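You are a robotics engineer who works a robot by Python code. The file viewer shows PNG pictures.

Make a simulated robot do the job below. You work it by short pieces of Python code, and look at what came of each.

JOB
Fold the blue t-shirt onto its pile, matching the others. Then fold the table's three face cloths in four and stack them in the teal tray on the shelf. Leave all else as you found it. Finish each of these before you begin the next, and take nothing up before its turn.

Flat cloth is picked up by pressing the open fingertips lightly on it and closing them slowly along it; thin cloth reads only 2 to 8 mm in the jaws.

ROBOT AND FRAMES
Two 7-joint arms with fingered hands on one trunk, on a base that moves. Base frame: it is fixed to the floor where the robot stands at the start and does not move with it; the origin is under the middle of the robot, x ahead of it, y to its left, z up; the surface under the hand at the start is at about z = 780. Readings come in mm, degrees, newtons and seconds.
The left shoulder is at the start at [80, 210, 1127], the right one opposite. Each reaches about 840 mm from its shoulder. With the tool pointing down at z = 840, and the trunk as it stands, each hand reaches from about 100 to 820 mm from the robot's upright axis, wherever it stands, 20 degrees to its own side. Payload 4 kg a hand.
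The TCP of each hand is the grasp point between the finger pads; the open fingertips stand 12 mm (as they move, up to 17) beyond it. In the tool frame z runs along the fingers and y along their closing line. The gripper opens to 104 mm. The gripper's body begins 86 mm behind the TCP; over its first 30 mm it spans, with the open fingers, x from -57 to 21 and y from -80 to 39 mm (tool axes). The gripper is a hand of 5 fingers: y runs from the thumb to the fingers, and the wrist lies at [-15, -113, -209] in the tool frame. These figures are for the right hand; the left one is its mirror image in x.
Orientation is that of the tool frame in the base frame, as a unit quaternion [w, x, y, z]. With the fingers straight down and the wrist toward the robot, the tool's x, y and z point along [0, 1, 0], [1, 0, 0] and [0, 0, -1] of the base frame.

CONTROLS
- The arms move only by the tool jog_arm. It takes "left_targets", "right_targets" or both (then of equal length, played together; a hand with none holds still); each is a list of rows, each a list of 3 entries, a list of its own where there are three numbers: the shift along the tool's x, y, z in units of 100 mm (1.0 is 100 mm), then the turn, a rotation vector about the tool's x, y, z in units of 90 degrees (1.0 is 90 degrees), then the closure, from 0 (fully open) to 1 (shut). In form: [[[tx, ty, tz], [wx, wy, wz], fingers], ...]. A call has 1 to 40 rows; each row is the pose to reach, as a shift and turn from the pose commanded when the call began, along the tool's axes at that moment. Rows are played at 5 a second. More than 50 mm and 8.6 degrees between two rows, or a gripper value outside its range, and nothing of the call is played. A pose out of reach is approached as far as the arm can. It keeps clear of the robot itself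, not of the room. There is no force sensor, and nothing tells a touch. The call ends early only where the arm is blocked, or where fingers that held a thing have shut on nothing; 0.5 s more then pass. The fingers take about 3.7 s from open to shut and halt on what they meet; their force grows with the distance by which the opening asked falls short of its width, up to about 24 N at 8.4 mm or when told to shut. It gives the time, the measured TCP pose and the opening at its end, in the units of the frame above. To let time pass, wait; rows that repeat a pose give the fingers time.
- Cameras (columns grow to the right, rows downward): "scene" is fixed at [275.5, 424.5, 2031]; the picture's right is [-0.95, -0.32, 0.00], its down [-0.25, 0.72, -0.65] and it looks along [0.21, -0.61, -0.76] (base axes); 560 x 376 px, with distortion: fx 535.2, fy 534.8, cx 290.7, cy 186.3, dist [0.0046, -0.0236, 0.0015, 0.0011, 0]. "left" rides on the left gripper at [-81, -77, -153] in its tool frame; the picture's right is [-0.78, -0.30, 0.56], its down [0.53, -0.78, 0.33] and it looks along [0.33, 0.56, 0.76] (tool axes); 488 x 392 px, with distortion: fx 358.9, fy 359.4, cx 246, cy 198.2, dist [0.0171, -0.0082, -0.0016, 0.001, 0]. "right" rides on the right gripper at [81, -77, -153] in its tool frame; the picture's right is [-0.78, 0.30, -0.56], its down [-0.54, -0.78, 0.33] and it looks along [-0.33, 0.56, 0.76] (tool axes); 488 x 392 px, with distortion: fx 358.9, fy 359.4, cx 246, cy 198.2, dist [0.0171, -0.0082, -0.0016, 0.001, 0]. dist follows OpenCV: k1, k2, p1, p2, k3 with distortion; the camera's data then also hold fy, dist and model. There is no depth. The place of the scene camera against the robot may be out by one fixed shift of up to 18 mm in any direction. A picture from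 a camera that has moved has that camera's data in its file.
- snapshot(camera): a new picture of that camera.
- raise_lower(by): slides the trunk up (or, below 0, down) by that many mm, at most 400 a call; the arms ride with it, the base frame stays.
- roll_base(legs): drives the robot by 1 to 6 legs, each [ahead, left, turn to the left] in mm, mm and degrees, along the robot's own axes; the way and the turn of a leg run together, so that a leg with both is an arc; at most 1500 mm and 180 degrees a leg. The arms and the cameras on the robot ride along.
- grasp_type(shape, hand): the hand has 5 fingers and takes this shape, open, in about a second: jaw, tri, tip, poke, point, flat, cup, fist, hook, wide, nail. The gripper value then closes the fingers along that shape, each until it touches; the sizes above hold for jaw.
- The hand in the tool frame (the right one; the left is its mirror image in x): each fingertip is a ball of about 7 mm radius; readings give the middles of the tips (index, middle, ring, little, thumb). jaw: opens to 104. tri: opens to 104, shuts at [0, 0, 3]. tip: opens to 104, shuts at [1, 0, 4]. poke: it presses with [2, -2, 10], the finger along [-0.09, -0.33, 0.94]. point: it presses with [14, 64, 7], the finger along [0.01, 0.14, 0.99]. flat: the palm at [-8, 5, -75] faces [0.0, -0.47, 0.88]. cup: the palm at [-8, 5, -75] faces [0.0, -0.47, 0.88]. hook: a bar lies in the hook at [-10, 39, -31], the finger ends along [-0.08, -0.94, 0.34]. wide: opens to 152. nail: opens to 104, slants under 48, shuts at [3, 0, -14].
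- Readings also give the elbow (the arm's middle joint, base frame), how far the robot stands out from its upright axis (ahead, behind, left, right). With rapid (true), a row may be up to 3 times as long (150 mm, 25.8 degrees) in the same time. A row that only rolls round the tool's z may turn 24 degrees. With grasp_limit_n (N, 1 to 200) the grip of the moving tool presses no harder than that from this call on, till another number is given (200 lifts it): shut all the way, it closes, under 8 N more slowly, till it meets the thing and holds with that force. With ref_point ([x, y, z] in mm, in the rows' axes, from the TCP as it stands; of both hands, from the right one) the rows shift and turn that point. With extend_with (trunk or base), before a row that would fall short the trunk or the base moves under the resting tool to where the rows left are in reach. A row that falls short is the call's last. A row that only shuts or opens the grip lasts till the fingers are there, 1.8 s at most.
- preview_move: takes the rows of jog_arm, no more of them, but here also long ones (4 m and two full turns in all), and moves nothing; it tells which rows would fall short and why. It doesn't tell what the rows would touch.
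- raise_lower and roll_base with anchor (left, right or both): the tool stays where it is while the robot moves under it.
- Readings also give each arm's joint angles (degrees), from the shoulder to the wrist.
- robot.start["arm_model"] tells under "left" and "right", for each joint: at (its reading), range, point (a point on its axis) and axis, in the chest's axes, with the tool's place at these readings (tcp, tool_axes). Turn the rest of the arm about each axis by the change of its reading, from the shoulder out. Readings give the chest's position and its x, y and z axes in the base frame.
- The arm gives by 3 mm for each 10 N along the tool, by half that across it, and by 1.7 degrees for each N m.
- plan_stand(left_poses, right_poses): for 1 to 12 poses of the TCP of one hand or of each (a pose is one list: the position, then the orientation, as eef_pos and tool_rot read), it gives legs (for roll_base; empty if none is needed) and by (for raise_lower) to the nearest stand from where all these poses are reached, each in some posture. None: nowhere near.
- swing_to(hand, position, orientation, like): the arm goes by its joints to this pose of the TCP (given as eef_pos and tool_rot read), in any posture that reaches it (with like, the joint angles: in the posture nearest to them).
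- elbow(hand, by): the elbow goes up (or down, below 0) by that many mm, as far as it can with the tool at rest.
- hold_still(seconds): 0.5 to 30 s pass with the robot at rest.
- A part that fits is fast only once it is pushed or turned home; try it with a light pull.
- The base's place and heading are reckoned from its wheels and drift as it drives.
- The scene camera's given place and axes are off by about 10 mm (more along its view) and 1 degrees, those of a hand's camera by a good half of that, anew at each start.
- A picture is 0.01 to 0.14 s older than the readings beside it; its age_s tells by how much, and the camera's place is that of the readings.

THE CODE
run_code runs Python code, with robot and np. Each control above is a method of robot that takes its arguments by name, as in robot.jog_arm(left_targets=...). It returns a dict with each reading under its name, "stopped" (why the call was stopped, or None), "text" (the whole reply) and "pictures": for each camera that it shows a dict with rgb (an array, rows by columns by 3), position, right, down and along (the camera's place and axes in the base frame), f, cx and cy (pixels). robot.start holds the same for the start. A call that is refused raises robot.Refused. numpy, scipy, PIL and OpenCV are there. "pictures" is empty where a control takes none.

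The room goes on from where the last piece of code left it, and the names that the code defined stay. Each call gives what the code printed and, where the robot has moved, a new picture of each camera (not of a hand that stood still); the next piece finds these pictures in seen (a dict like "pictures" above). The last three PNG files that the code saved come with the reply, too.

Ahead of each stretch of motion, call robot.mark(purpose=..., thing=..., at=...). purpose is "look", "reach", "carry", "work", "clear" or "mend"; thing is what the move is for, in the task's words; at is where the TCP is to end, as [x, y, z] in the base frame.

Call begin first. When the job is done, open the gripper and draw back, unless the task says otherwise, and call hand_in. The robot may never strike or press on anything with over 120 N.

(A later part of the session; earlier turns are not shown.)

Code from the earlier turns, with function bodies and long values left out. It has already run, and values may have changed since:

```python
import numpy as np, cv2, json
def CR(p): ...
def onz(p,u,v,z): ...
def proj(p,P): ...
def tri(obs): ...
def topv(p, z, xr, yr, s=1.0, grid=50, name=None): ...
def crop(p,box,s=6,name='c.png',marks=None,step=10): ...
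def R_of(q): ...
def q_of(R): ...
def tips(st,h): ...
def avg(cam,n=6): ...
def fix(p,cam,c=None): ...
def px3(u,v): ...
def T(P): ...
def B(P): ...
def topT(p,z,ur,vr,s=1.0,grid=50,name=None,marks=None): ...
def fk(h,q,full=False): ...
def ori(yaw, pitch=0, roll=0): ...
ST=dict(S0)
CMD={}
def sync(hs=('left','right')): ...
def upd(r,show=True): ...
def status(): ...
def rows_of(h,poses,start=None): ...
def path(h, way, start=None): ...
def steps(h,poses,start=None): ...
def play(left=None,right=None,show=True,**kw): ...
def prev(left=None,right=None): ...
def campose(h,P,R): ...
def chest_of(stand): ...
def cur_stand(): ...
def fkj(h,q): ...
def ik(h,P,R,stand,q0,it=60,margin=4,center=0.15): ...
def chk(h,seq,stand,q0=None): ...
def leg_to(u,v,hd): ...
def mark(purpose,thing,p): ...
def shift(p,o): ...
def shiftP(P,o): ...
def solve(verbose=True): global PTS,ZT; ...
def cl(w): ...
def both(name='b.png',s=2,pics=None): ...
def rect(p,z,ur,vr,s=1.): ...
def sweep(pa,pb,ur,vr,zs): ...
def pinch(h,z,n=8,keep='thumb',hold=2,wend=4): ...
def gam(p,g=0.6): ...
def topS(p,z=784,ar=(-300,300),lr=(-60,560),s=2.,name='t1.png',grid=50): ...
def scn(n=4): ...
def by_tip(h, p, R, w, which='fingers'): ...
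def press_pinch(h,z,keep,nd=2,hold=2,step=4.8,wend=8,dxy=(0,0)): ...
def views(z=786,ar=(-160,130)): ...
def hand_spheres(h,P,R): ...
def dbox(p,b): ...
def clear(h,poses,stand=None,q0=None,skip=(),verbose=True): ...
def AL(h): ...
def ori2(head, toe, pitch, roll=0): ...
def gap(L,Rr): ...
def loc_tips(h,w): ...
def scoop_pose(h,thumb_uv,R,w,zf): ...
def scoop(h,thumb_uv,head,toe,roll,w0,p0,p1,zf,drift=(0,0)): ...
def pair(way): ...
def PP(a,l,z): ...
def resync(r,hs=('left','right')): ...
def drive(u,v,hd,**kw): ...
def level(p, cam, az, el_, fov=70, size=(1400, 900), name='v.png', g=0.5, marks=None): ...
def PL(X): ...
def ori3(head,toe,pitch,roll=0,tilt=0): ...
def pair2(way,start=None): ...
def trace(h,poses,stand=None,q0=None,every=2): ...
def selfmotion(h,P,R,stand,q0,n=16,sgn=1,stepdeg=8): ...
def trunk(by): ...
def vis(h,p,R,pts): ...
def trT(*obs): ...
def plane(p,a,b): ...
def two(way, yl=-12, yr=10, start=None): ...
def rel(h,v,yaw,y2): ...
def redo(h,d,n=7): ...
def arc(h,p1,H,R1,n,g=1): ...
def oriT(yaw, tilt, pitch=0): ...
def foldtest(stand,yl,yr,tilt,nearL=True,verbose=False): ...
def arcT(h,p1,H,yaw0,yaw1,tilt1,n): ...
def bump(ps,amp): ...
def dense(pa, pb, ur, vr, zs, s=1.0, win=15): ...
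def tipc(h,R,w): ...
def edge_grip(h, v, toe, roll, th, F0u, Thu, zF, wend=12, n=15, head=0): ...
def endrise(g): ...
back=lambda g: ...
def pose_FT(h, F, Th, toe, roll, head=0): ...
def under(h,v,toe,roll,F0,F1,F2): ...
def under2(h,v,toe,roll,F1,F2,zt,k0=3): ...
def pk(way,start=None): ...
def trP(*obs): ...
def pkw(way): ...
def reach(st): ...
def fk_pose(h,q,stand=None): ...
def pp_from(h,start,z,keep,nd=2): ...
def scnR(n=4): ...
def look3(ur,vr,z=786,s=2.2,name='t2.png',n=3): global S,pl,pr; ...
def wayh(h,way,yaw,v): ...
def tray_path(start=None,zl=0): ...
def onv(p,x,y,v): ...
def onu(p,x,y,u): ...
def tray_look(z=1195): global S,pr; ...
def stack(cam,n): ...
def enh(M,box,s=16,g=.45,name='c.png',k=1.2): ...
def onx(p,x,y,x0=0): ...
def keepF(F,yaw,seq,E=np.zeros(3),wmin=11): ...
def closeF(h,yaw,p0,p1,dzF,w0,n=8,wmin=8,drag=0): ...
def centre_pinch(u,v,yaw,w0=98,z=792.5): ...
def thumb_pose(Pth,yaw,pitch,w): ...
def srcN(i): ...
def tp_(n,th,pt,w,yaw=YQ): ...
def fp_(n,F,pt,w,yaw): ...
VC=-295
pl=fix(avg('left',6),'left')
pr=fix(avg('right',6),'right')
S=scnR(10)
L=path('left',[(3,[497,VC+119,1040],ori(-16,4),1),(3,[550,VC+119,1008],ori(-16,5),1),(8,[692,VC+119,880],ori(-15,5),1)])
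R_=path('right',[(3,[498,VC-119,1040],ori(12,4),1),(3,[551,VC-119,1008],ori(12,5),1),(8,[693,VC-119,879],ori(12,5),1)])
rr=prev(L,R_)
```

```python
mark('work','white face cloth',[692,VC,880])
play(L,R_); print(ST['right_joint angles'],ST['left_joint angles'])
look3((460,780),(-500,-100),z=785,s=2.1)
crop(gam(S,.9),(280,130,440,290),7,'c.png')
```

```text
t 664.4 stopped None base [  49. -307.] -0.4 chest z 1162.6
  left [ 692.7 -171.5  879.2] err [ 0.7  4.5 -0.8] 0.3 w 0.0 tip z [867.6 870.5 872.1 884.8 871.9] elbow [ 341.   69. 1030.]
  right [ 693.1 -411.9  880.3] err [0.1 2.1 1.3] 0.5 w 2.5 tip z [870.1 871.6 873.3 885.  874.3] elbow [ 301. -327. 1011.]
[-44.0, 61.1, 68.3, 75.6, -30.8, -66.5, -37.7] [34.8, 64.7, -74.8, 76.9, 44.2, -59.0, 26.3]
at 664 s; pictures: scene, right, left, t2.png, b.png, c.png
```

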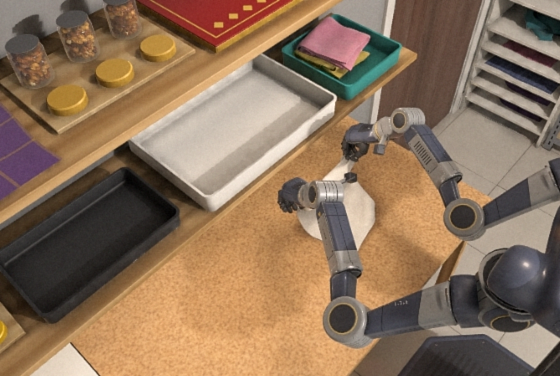

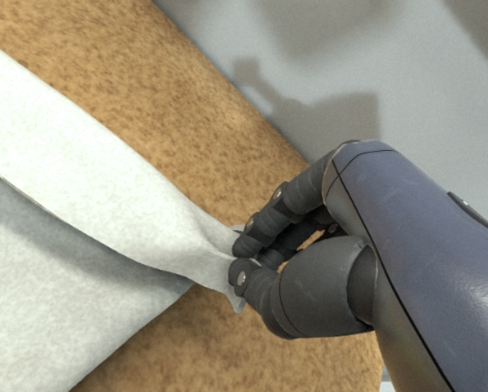

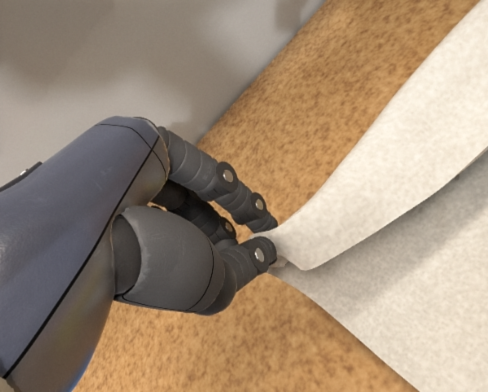

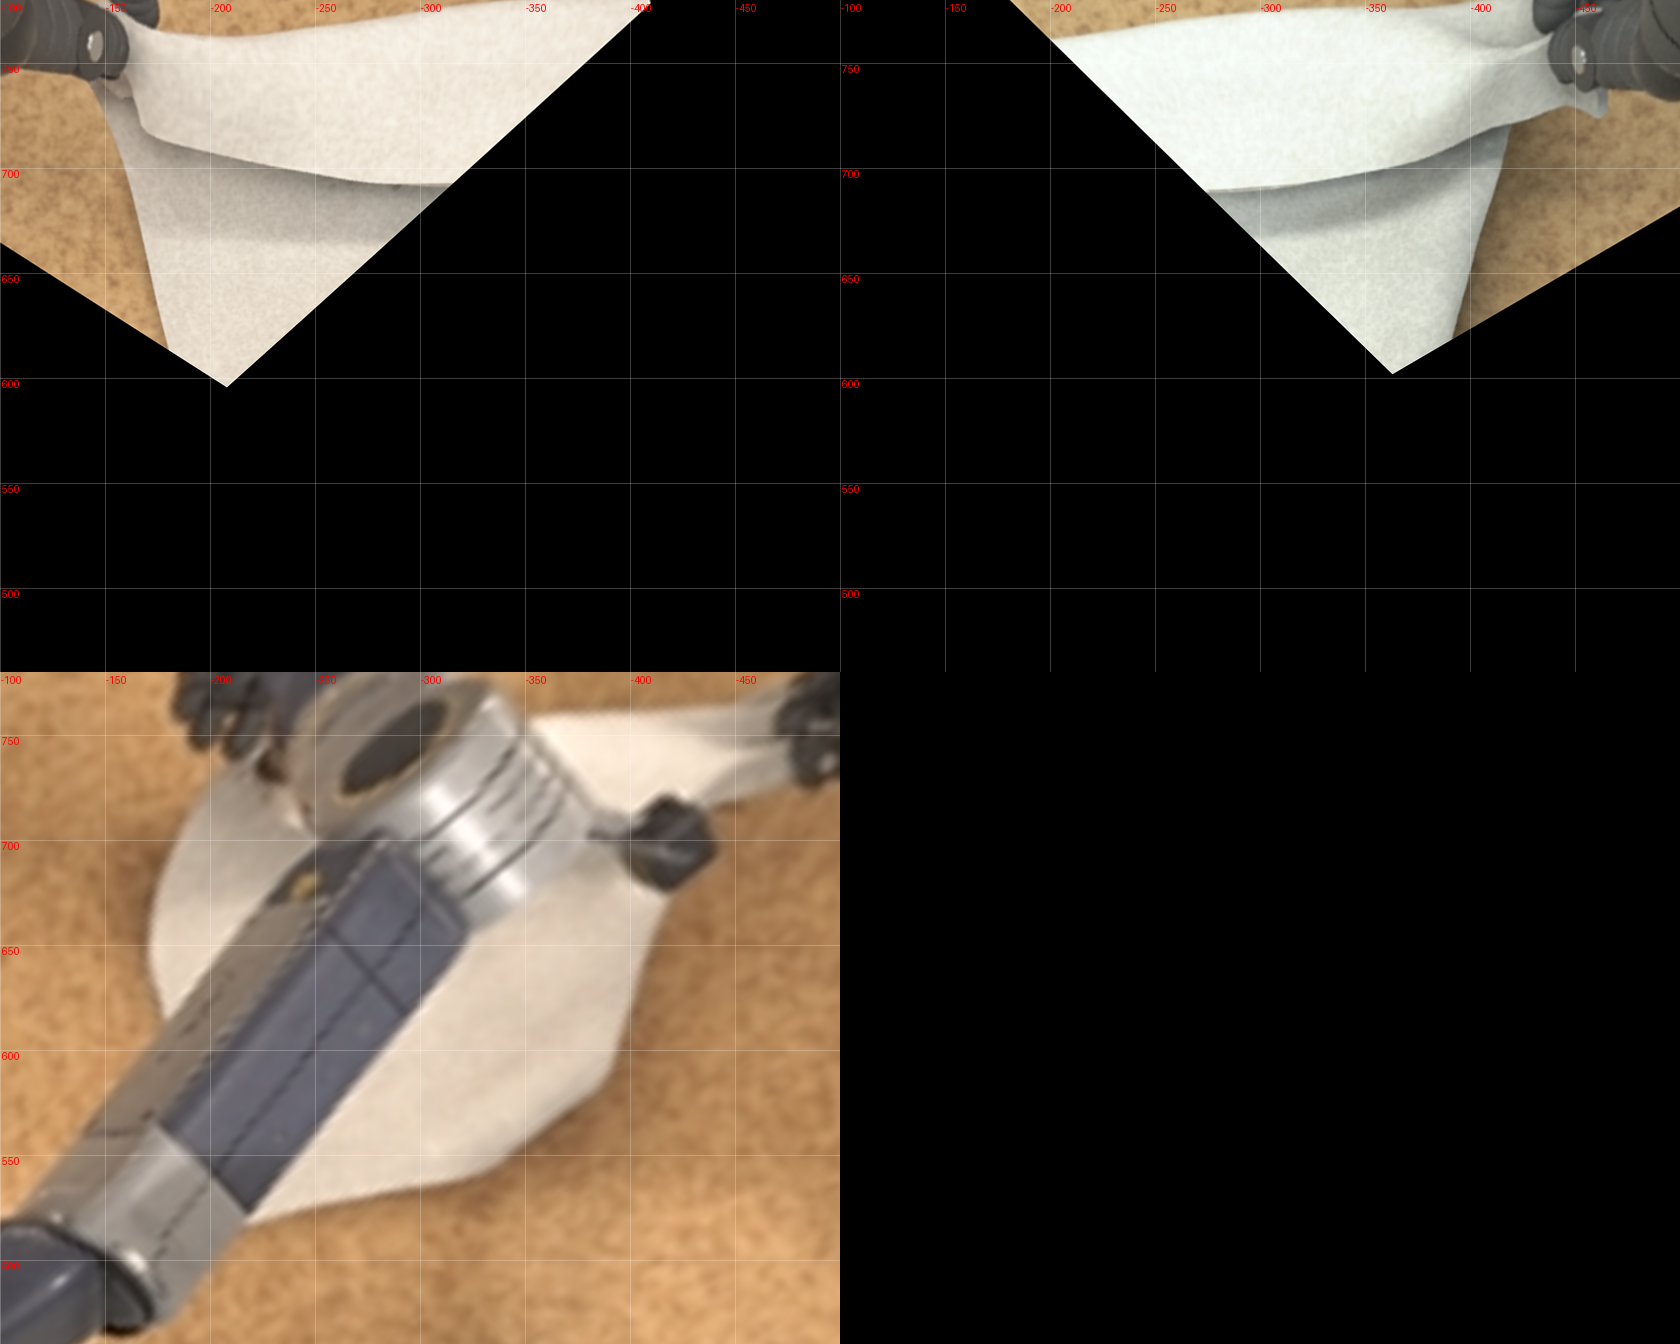

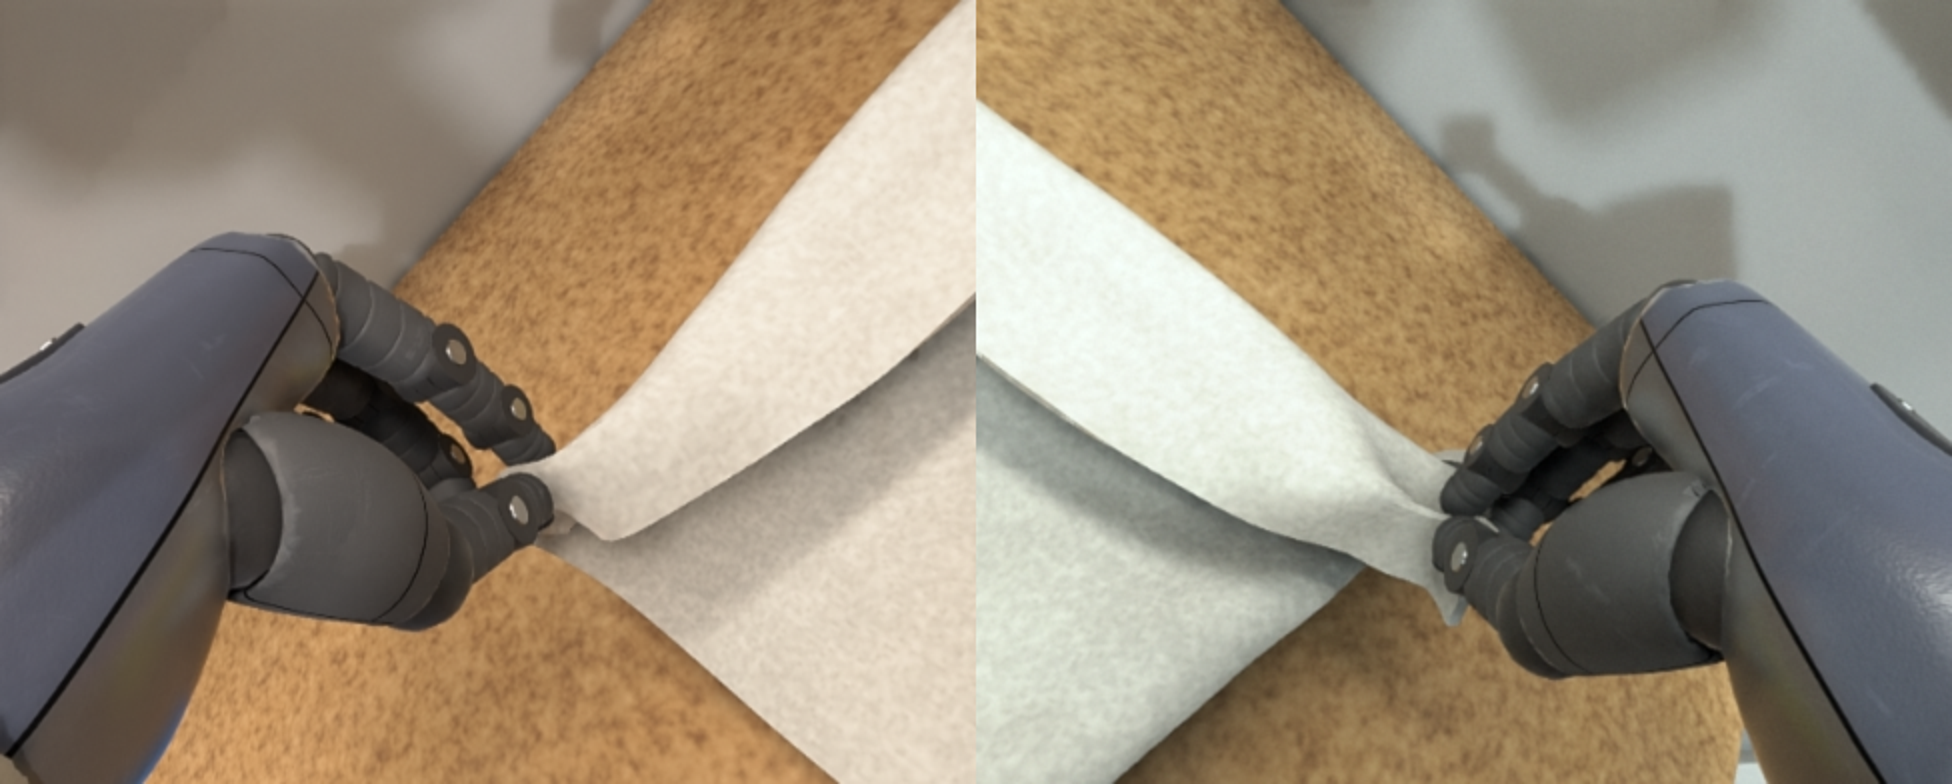

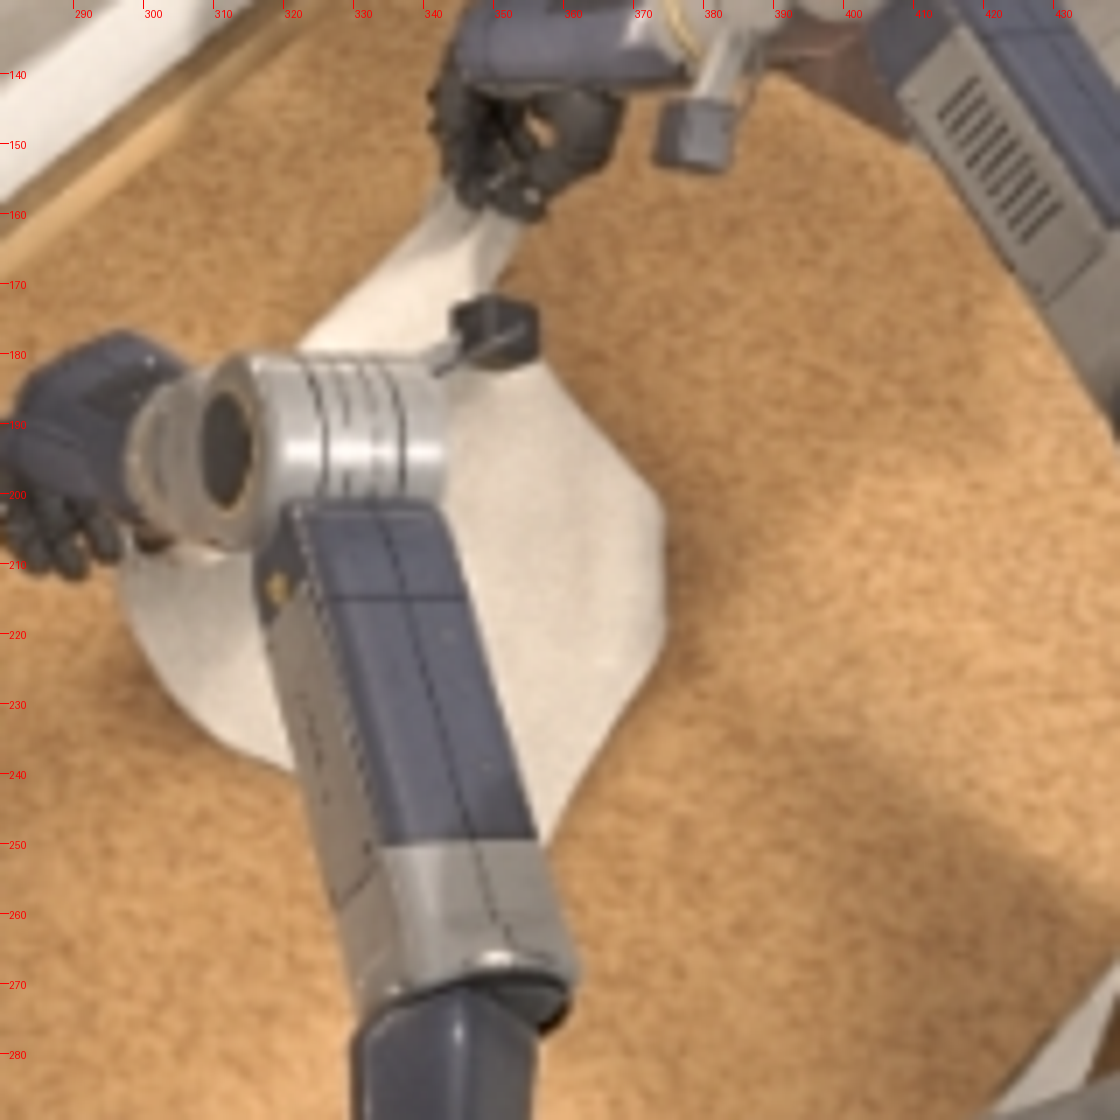

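```python
L=path('left',[(5,[610,VC+121,965],ori(-24,5),1),(6,[520,VC+124,1062],ori(-30,6),1)])
R_=path('right',[(5,[610,VC-123,965],ori(2,5),1),(6,[520,VC-129,1062],ori(-8,8,12),1)])
print(steps('left',L),steps('right',R_),gap(L,R_)); clear('left',L); clear('right',R_)
rr=prev(L,R_)
if 'every row' in rr['text'] and gap(L,R_)[0]>=10:
    mark('mend','white face cloth',[520,VC,1062])
    play(L,R_); print(ST['right_joint angles'],ST['left_joint angles'])
    pl=fix(avg('left',3),'left'); pr=fix(avg('right',3),'right'); S=scnR(6)
    both('b.png',2,{'left':pl,'right':pr}); crop(gam(S,.9),(300,110,480,290),6,'c.png')
```

```text
(np.float64(31.1), np.float64(1.8)) (np.float64(31.5), np.float64(2.7)) (60, 0, 10, 10)
left ik err 0.0 {'shelf': (36, 7, 5)} q [ 55.  87. -65. 113.  77. -76.  28.]
right ik err 0.0 {'shelf': (42, 6, 4)} q [-72.  89.  68. 120. -64. -81. -34.]
every row is in reach
left fingertips at the last pose, as now bent (base frame): [[414.0, -371.0, 1058.0], [426.0, -349.0, 1059.0], [438.0, -338.0, 1061.0], [451.0, -329.0, 1073.0], [410.0, -357.0, 1060.0]]
right fingertips at the last pose, as now bent (base frame): [[330.0, -594.0, 1061.0], [318.0, -604.0, 1058.0], [306.0, -615.0, 1057.0], [297.0, -630.0, 1066.0], [316.0, -588.0, 1063.0]]
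t 667.1 stopped None base [  49. -307.] -0.4 chest z 1161.8
  left [ 519.2 -168.2 1061.2] err [-0.8  2.8 -0.8] 0.7 w 0.0 tip z [1050.9 1052.7 1054.1 1066.8 1052.9] elbow [ 300.  139. 1092.]
  right [ 517.5 -422.2 1062.5] err [-2.5  1.8  0.5] 0.8 w 2.5 tip z [1054.  1050.8 1049.7 1058.1 1056.6] elbow [ 234. -254. 1071.]
[-65.0, 74.4, 57.3, 121.1, -54.7, -94.6, -25.8] [51.6, 78.5, -58.1, 114.2, 71.4, -84.8, 25.6]
at 667 s; pictures: scene, right, left, b.png, c.png
```

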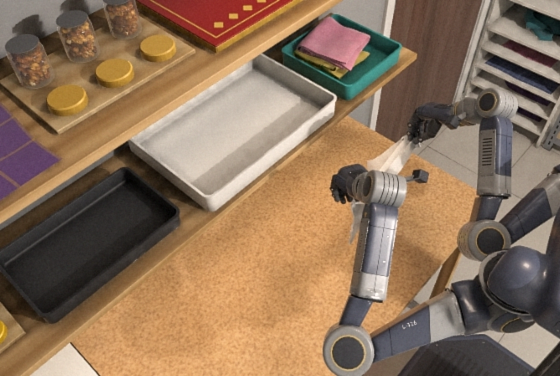

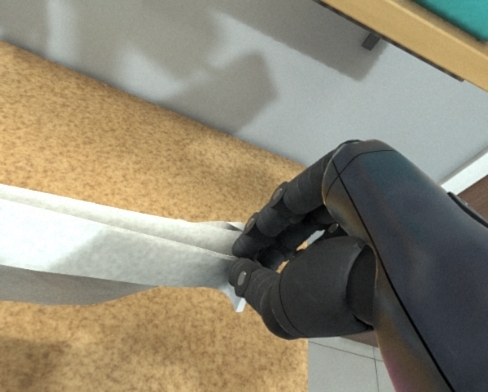

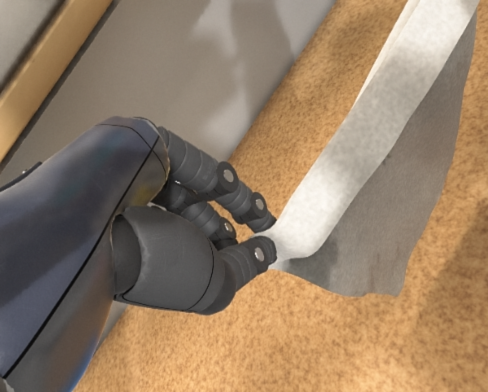

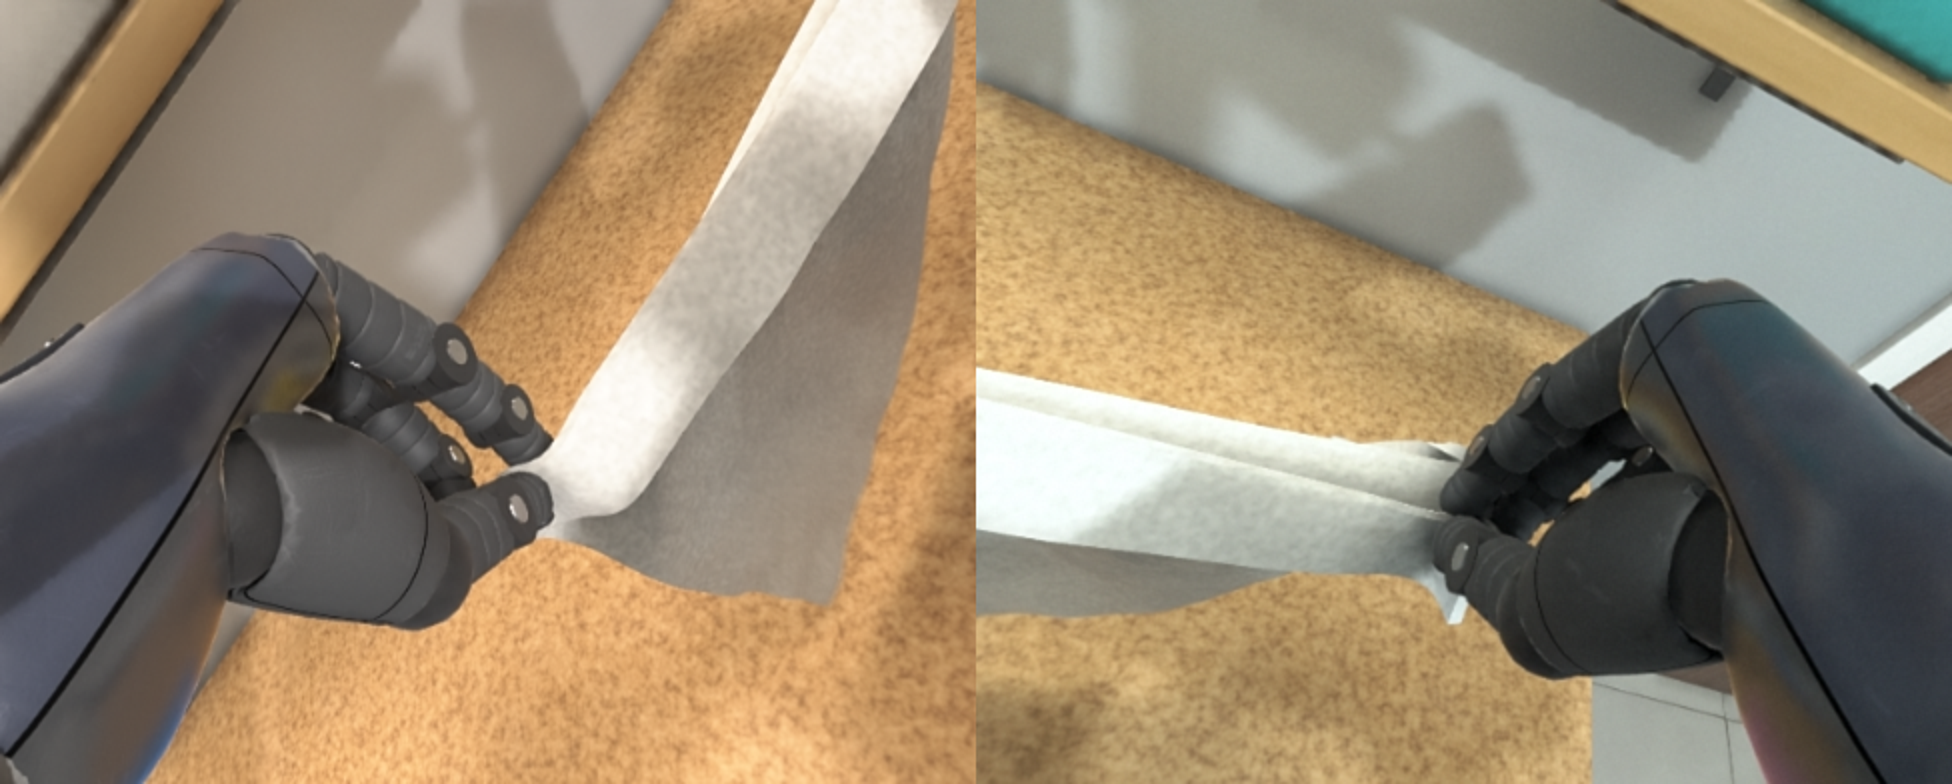

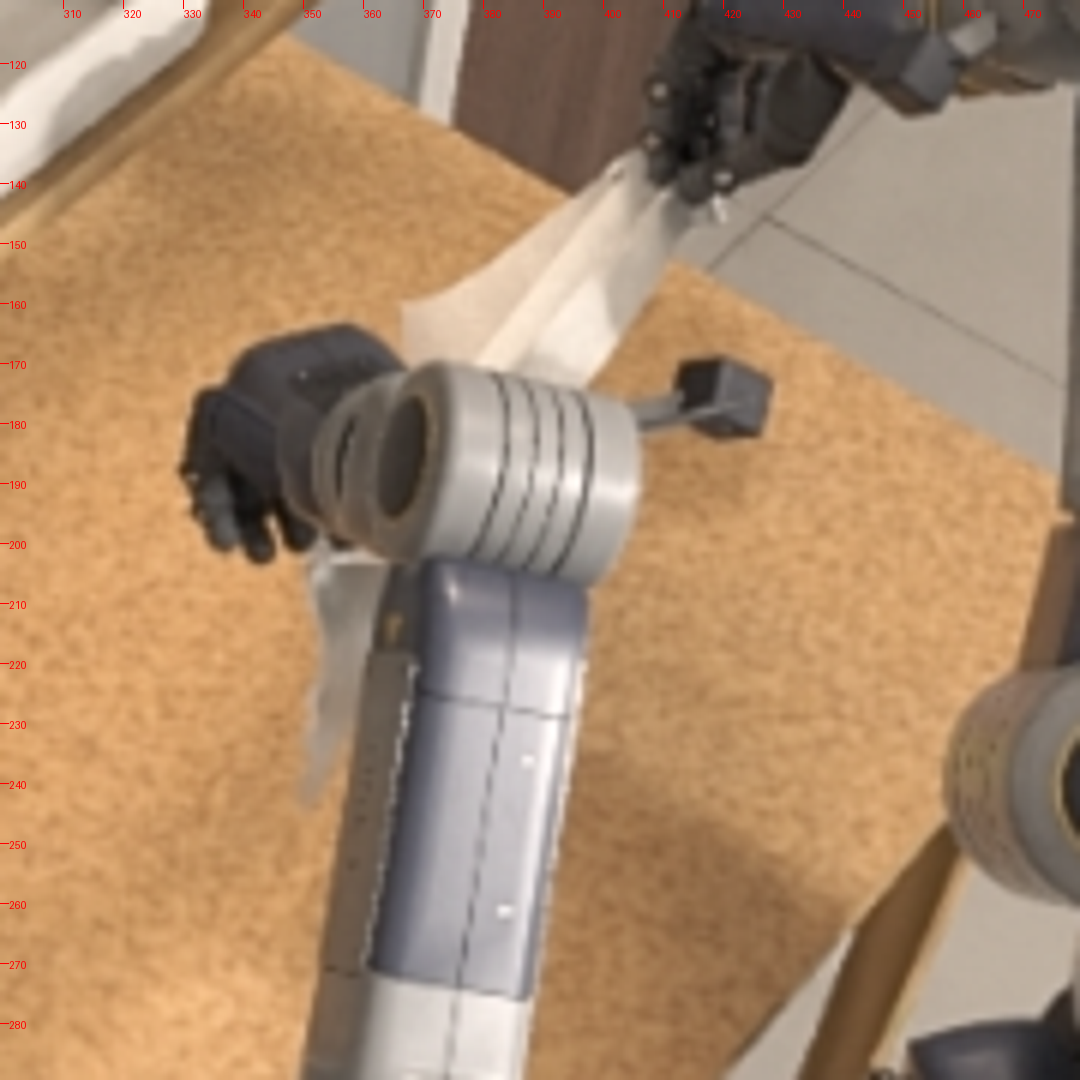

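```python
pl=fix(avg('left',4),'left'); pr=fix(avg('right',4),'right'); S=scnR(10)
for z in (800,830,860,890,920,960,1000): print(z,T(onz(S,366.3,160,z)).round(),T(onz(S,349.7,243,z)).round())
crop(gam(S,.9),(335,115,435,255),9,'c.png'); both('b.png',2,{'left':pl,'right':pr})
```

```text
800 [ 697. -496.  800.] [ 543. -214.  800.]
830 [ 683. -472.  830.] [ 532. -197.  830.]
860 [ 668. -447.  860.] [ 521. -179.  860.]
890 [ 653. -423.  890.] [ 510. -162.  890.]
920 [ 639. -399.  920.] [ 499. -145.  920.]
960 [ 619. -367.  960.] [ 485. -121.  960.]
1000 [ 600. -334. 1000.] [ 470.  -98. 1000.]
at 671 s; pictures: c.png, b.png
```

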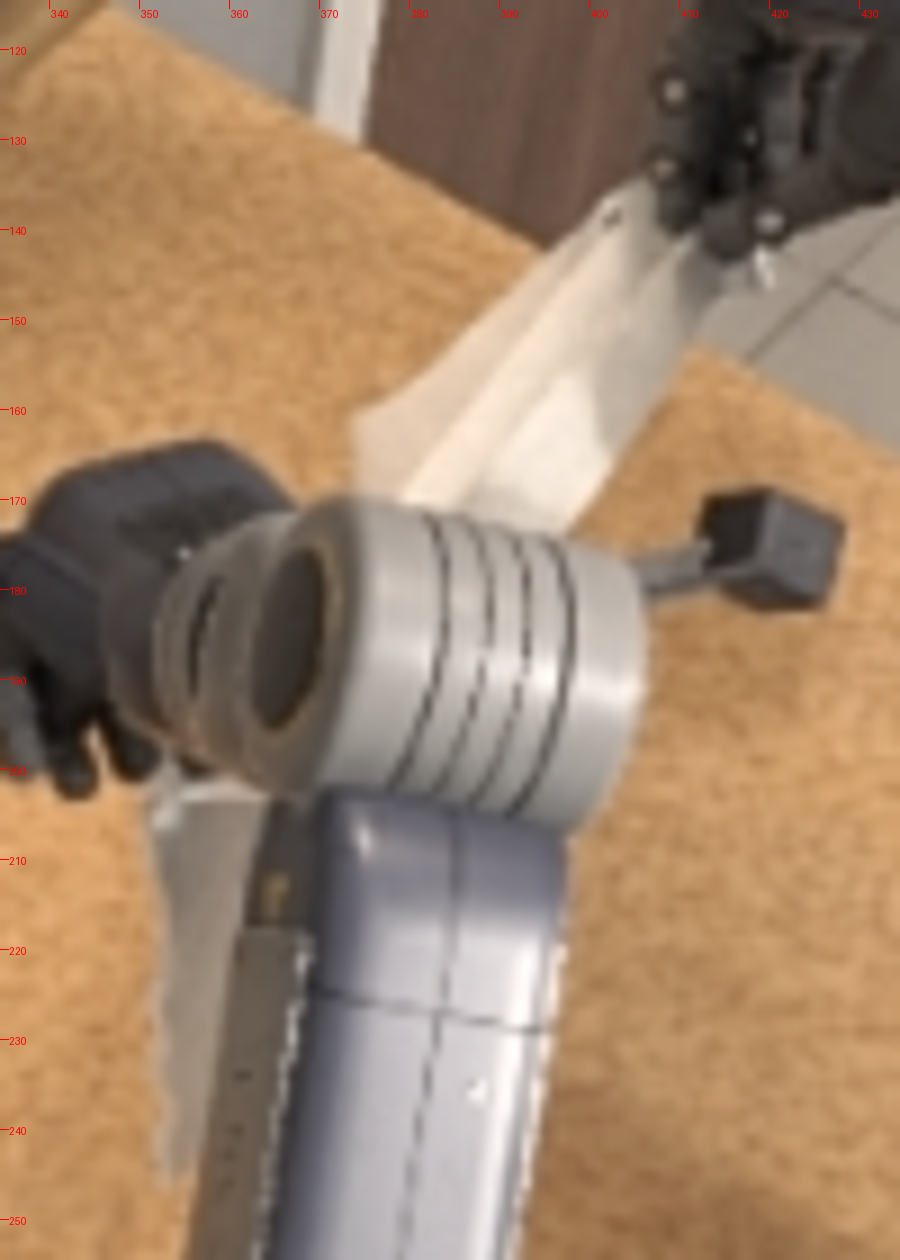

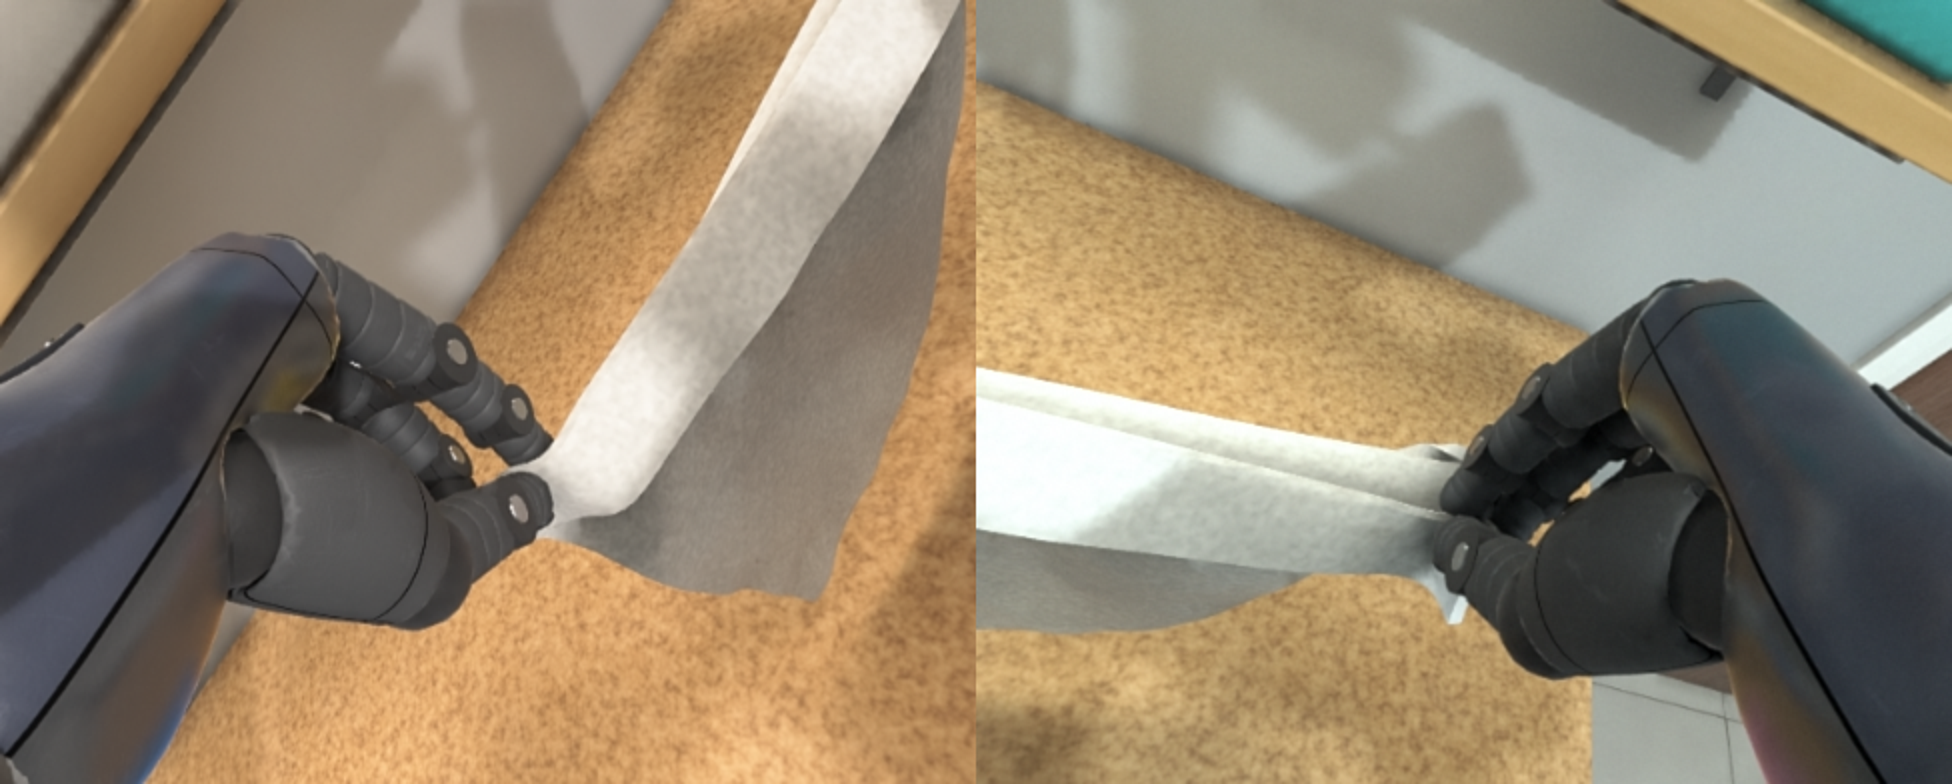

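```python
for o in [(5,-15,40),(5,-25,30),(10,-5,55),(0,-15,55),(20,-20,50)]:
    p=path('right',[(8,[512,VC-124,1062],ori(*o),1)])
    print(o,steps('right',p),gap([(CMD['left'][0],CMD['left'][1],1)],p)); clear('right',p); rr=robot.preview_move(right_targets=rows_of('right',p)); print(rr['text'][:260].split('\n')[0:2])
```

```text
(5, -15, 40) (np.float64(1.7), np.float64(5.2)) (125, 0, 10, 10)
right ik err 0.2 {'shelf': (48, 7, 4)} q [ -40.  114.   96.  100.  -74. -103.  -52.]
['every row is in reach', 'right fingertips at the last pose, as now bent (base frame): [[325.0, -579.0, 1059.0], [316.0, -589.0, 1050.0], [309.0, -603.0, 1044.0], [307.0, -622.0, 1043.0], [311.0, -581.0, 1063.0]]']
(5, -25, 30) (np.float64(1.7), np.float64(5.4)) (123, 0, 10, 10)
right ik err 0.1 {'shelf': (38, 7, 4)} q [ -42.  113.   93.   90.  -85. -103.  -46.]
['every row is in reach', 'right fingertips at the last pose, as now bent (base frame): [[323.0, -578.0, 1056.0], [315.0, -590.0, 1051.0], [308.0, -605.0, 1047.0], [308.0, -625.0, 1049.0], [311.0, -581.0, 1063.0]]']
(10, -5, 55) (np.float64(1.7), np.float64(6.4)) (130, 0, 10, 10)
right ik err 0.2 {'shelf': (54, 1, 2)} q [ -30.  116.  110.  103.  -66. -107.  -60.]
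['every row is in reach', 'right fingertips at the last pose, as now bent (base frame): [[325.0, -579.0, 1062.0], [318.0, -587.0, 1050.0], [312.0, -598.0, 1039.0], [310.0, -617.0, 1034.0], [311.0, -581.0, 1063.0]]']
(0, -15, 55) (np.float64(1.7), np.float64(6.4)) (130, 0, 10, 10)
right ik err 0.2 {'shelf': (54, 1, 2)} q [ -31.  116.  108.  102.  -68. -106.  -53.]
['every row is in reach', 'right fingertips at the last pose, as now bent (base frame): [[325.0, -579.0, 1061.0], [317.0, -586.0, 1049.0], [309.0, -598.0, 1039.0], [306.0, -616.0, 1033.0], [311.0, -581.0, 1064.0]]']
(20, -20, 50) (np.float64(1.7), np.float64(7.7)) (132, 0, 10, 10)
right ik err 0.2 {'shelf': (35, 7, 6)} q [ -24.  117.  117.   81.  -86. -109.  -58.]
["right hand would fall short: row 7, 8 (row 7: the arm would meet the robot's body; short by 1.0 mm and 7.0 degrees; another posture of the arm reaches the last pose; with extend_with the robot looks for a place from which the rows are in reach)", 'right fingertip']
at 672 s; pictures: scene
```

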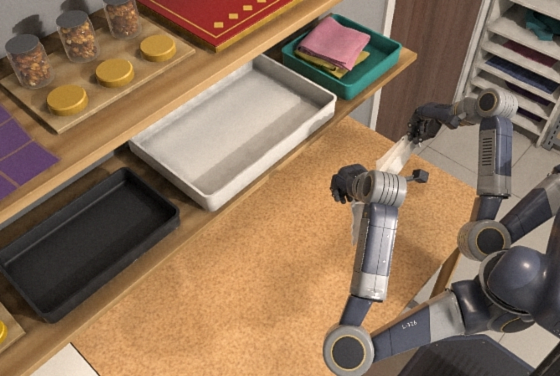

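```python
p=path('right',[(8,[512,VC-123,1064],ori(2,-16,44),1)])
clear('right',p); rr=prev(right=p)
if 'every row' in rr['text']:
    mark('mend','white face cloth',[512,VC-123,1064])
    play(right=p); print(ST['right_joint angles'])
    import time; time.sleep(1.5)
    pl=fix(avg('left',3),'left'); pr=fix(avg('right',3),'right'); S=scnR(6)
    both('b.png',2,{'left':pl,'right':pr}); crop(gam(S,.9),(320,90,480,270),6,'c.png')
```

```text
right ik err 0.2 {'shelf': (50, 7, 4)} q [ -38.  114.   98.  100.  -72. -104.  -51.]
every row is in reach
right fingertips at the last pose, as now bent (base frame): [[325.0, -578.0, 1061.0], [316.0, -588.0, 1052.0], [309.0, -601.0, 1044.0], [306.0, -620.0, 1042.0], [311.0, -580.0, 1066.0]]
t 674.3 stopped None base [  49. -307.] -0.4 chest z 1162.7
  left [ 520.3 -167.9 1061. ] err [ 0.3  3.1 -1. ] 0.7 w 0.0 tip z [1050.2 1052.5 1053.9 1066.6 1053.6] elbow [ 300.  139. 1092.]
  right [ 510.8 -417.6 1064.5] err [-1.2  0.4  0.5] 0.7 w 2.9 tip z [1054.3 1046.6 1037.  1034.6 1057.9] elbow [ 340. -318. 1228.]
[-39.8, 102.8, 87.9, 101.9, -60.4, -115.2, -46.6]
at 676 s; pictures: scene, right, b.png, c.png
```

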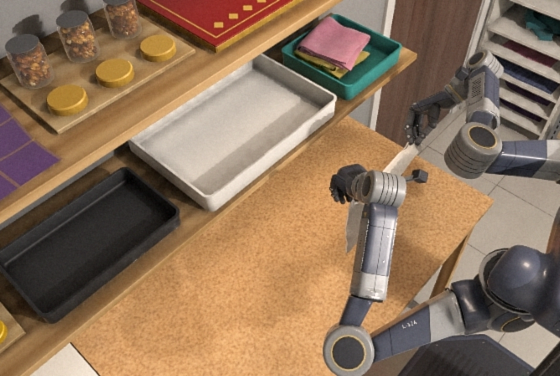

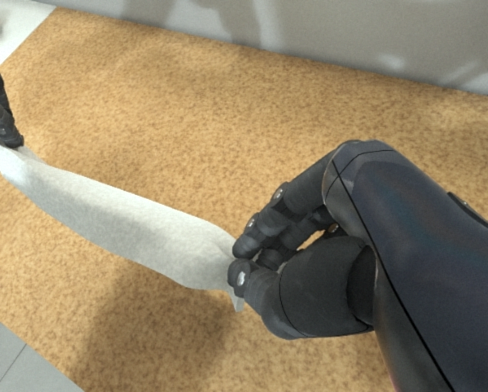

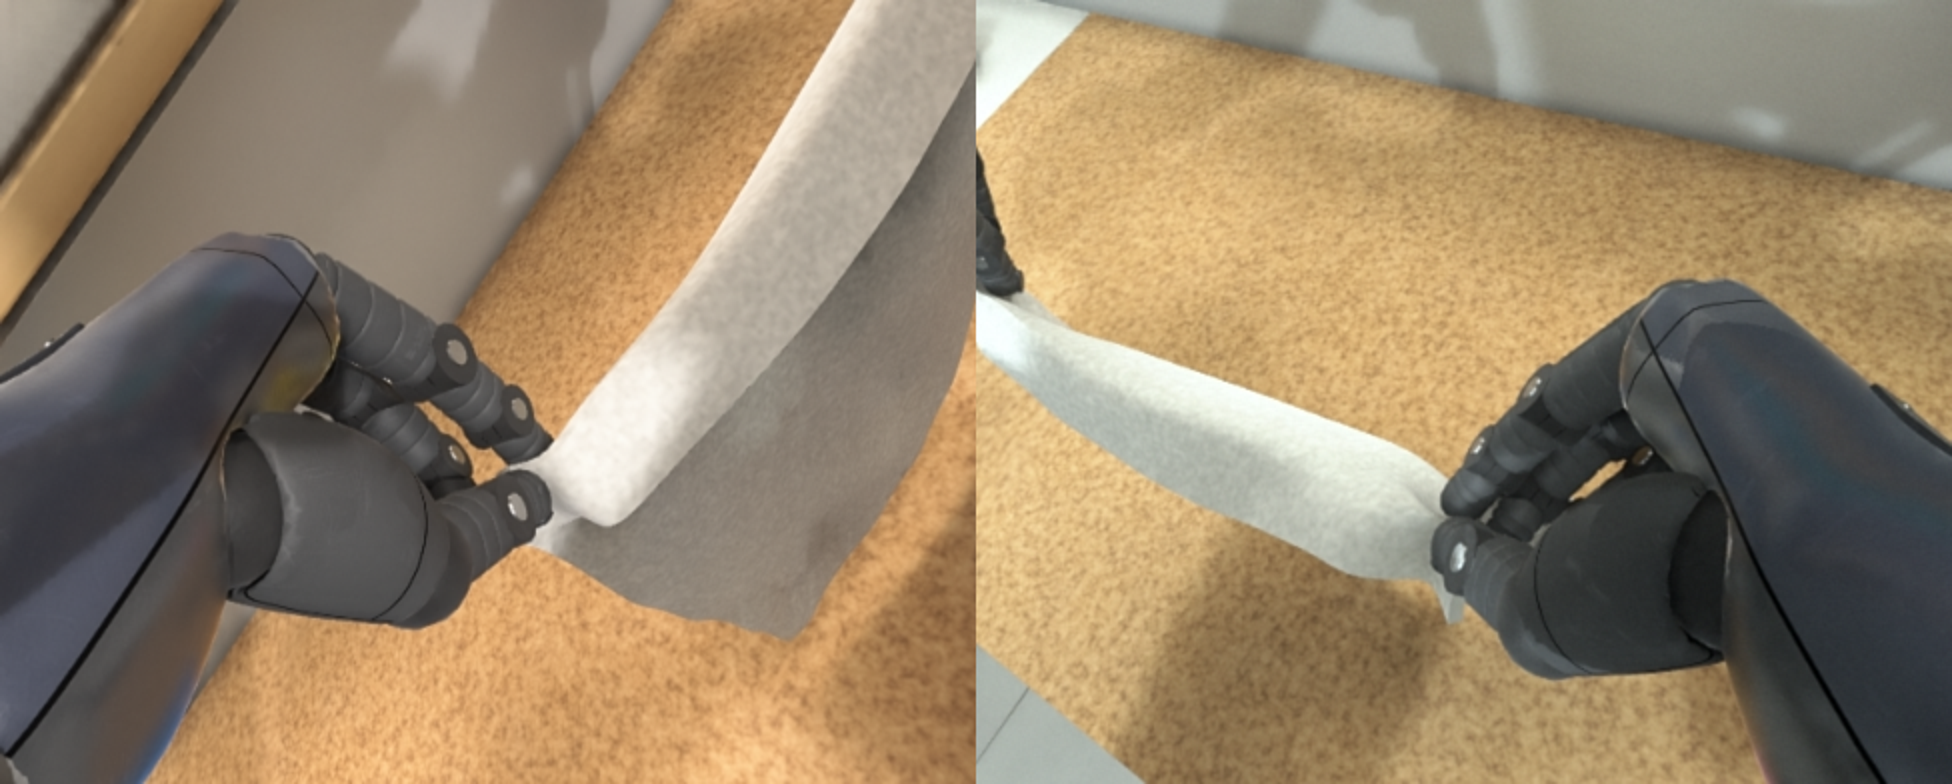

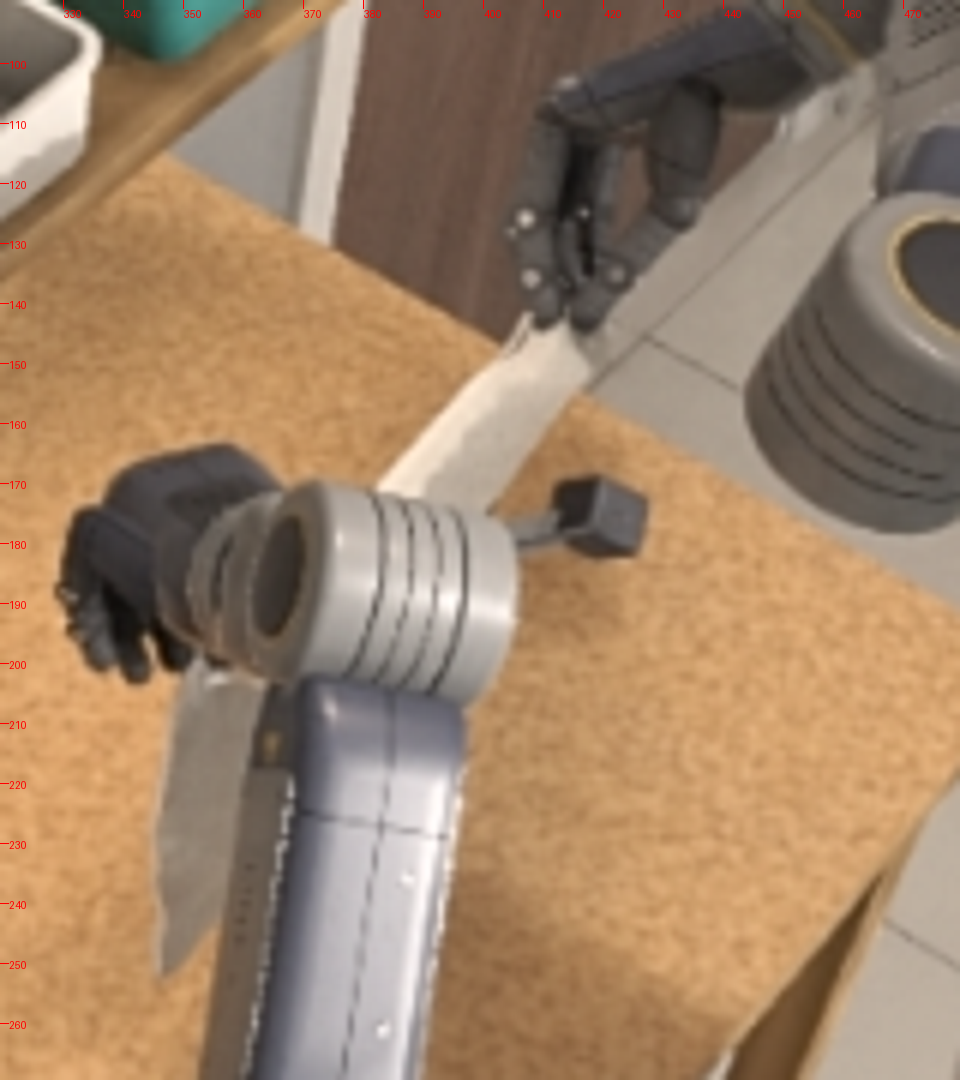

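```python
pl=fix(avg('left',4),'left'); pr=fix(avg('right',4),'right'); S=scnR(8)
print('BL',trT((S,346.3,252.5),(pl,397,318)))
for x,y in [(425,277),(455,235),(475,195),(487,155)]: print([onv(pl,x,y,v) for v in (-240,-280,-320,-360,-400)], T(onz(pl,x,y,815)).round())
print(T(pr['position']))
for P_ in [(520,-420,815),(560,-400,820),(600,-380,840),(520,-300,815),(480,-420,815),(560,-300,815)]: print(P_,np.round(proj(pr,B(P_))),np.round(proj(S,B(P_))),np.round(proj(pl,B(P_))))
both('b.png',2,{'left':pl,'right':pr})
```

```text
BL (array([ 527.5, -180. ,  806. ]), array([0.7, 0.7]))
[array([ 554., -240.,  723.]), array([ 680., -280.,  337.]), array([ 807., -320.,  -49.]), array([ 934., -360., -436.]), array([1061., -400., -822.])] [ 523. -230.  815.]
[array([ 464., -240.,  995.]), array([ 519., -280.,  825.]), array([ 574., -320.,  656.]), array([ 629., -360.,  486.]), array([ 684., -400.,  317.])] [ 522. -282.  815.]
[array([ 442., -240., 1066.]), array([ 481., -280.,  953.]), array([ 519., -320.,  840.]), array([ 557., -360.,  727.]), array([ 595., -400.,  614.])] [ 527. -329.  815.]
[array([ 434., -240., 1101.]), array([ 466., -280., 1015.]), array([ 497., -320.,  930.]), array([ 529., -360.,  844.]), array([ 560., -400.,  759.])] [ 539. -374.  815.]
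[ 481.96293615 -479.88251549 1245.65522997]
(520, -420, 815) [[297. 328.]] [[400. 200.]] [[533. 123.]]
(560, -400, 820) [[295. 287.]] [[385. 196.]] [[480. 127.]]
(600, -380, 840) [[293. 245.]] [[370. 189.]] [[429. 124.]]
(520, -300, 815) [[210. 282.]] [[375. 225.]] [[467. 221.]]
(480, -420, 815) [[281. 362.]] [[412. 208.]] [[583. 132.]]
(560, -300, 815) [[226. 255.]] [[364. 218.]] [[429. 206.]]
at 680 s; pictures: b.png
```

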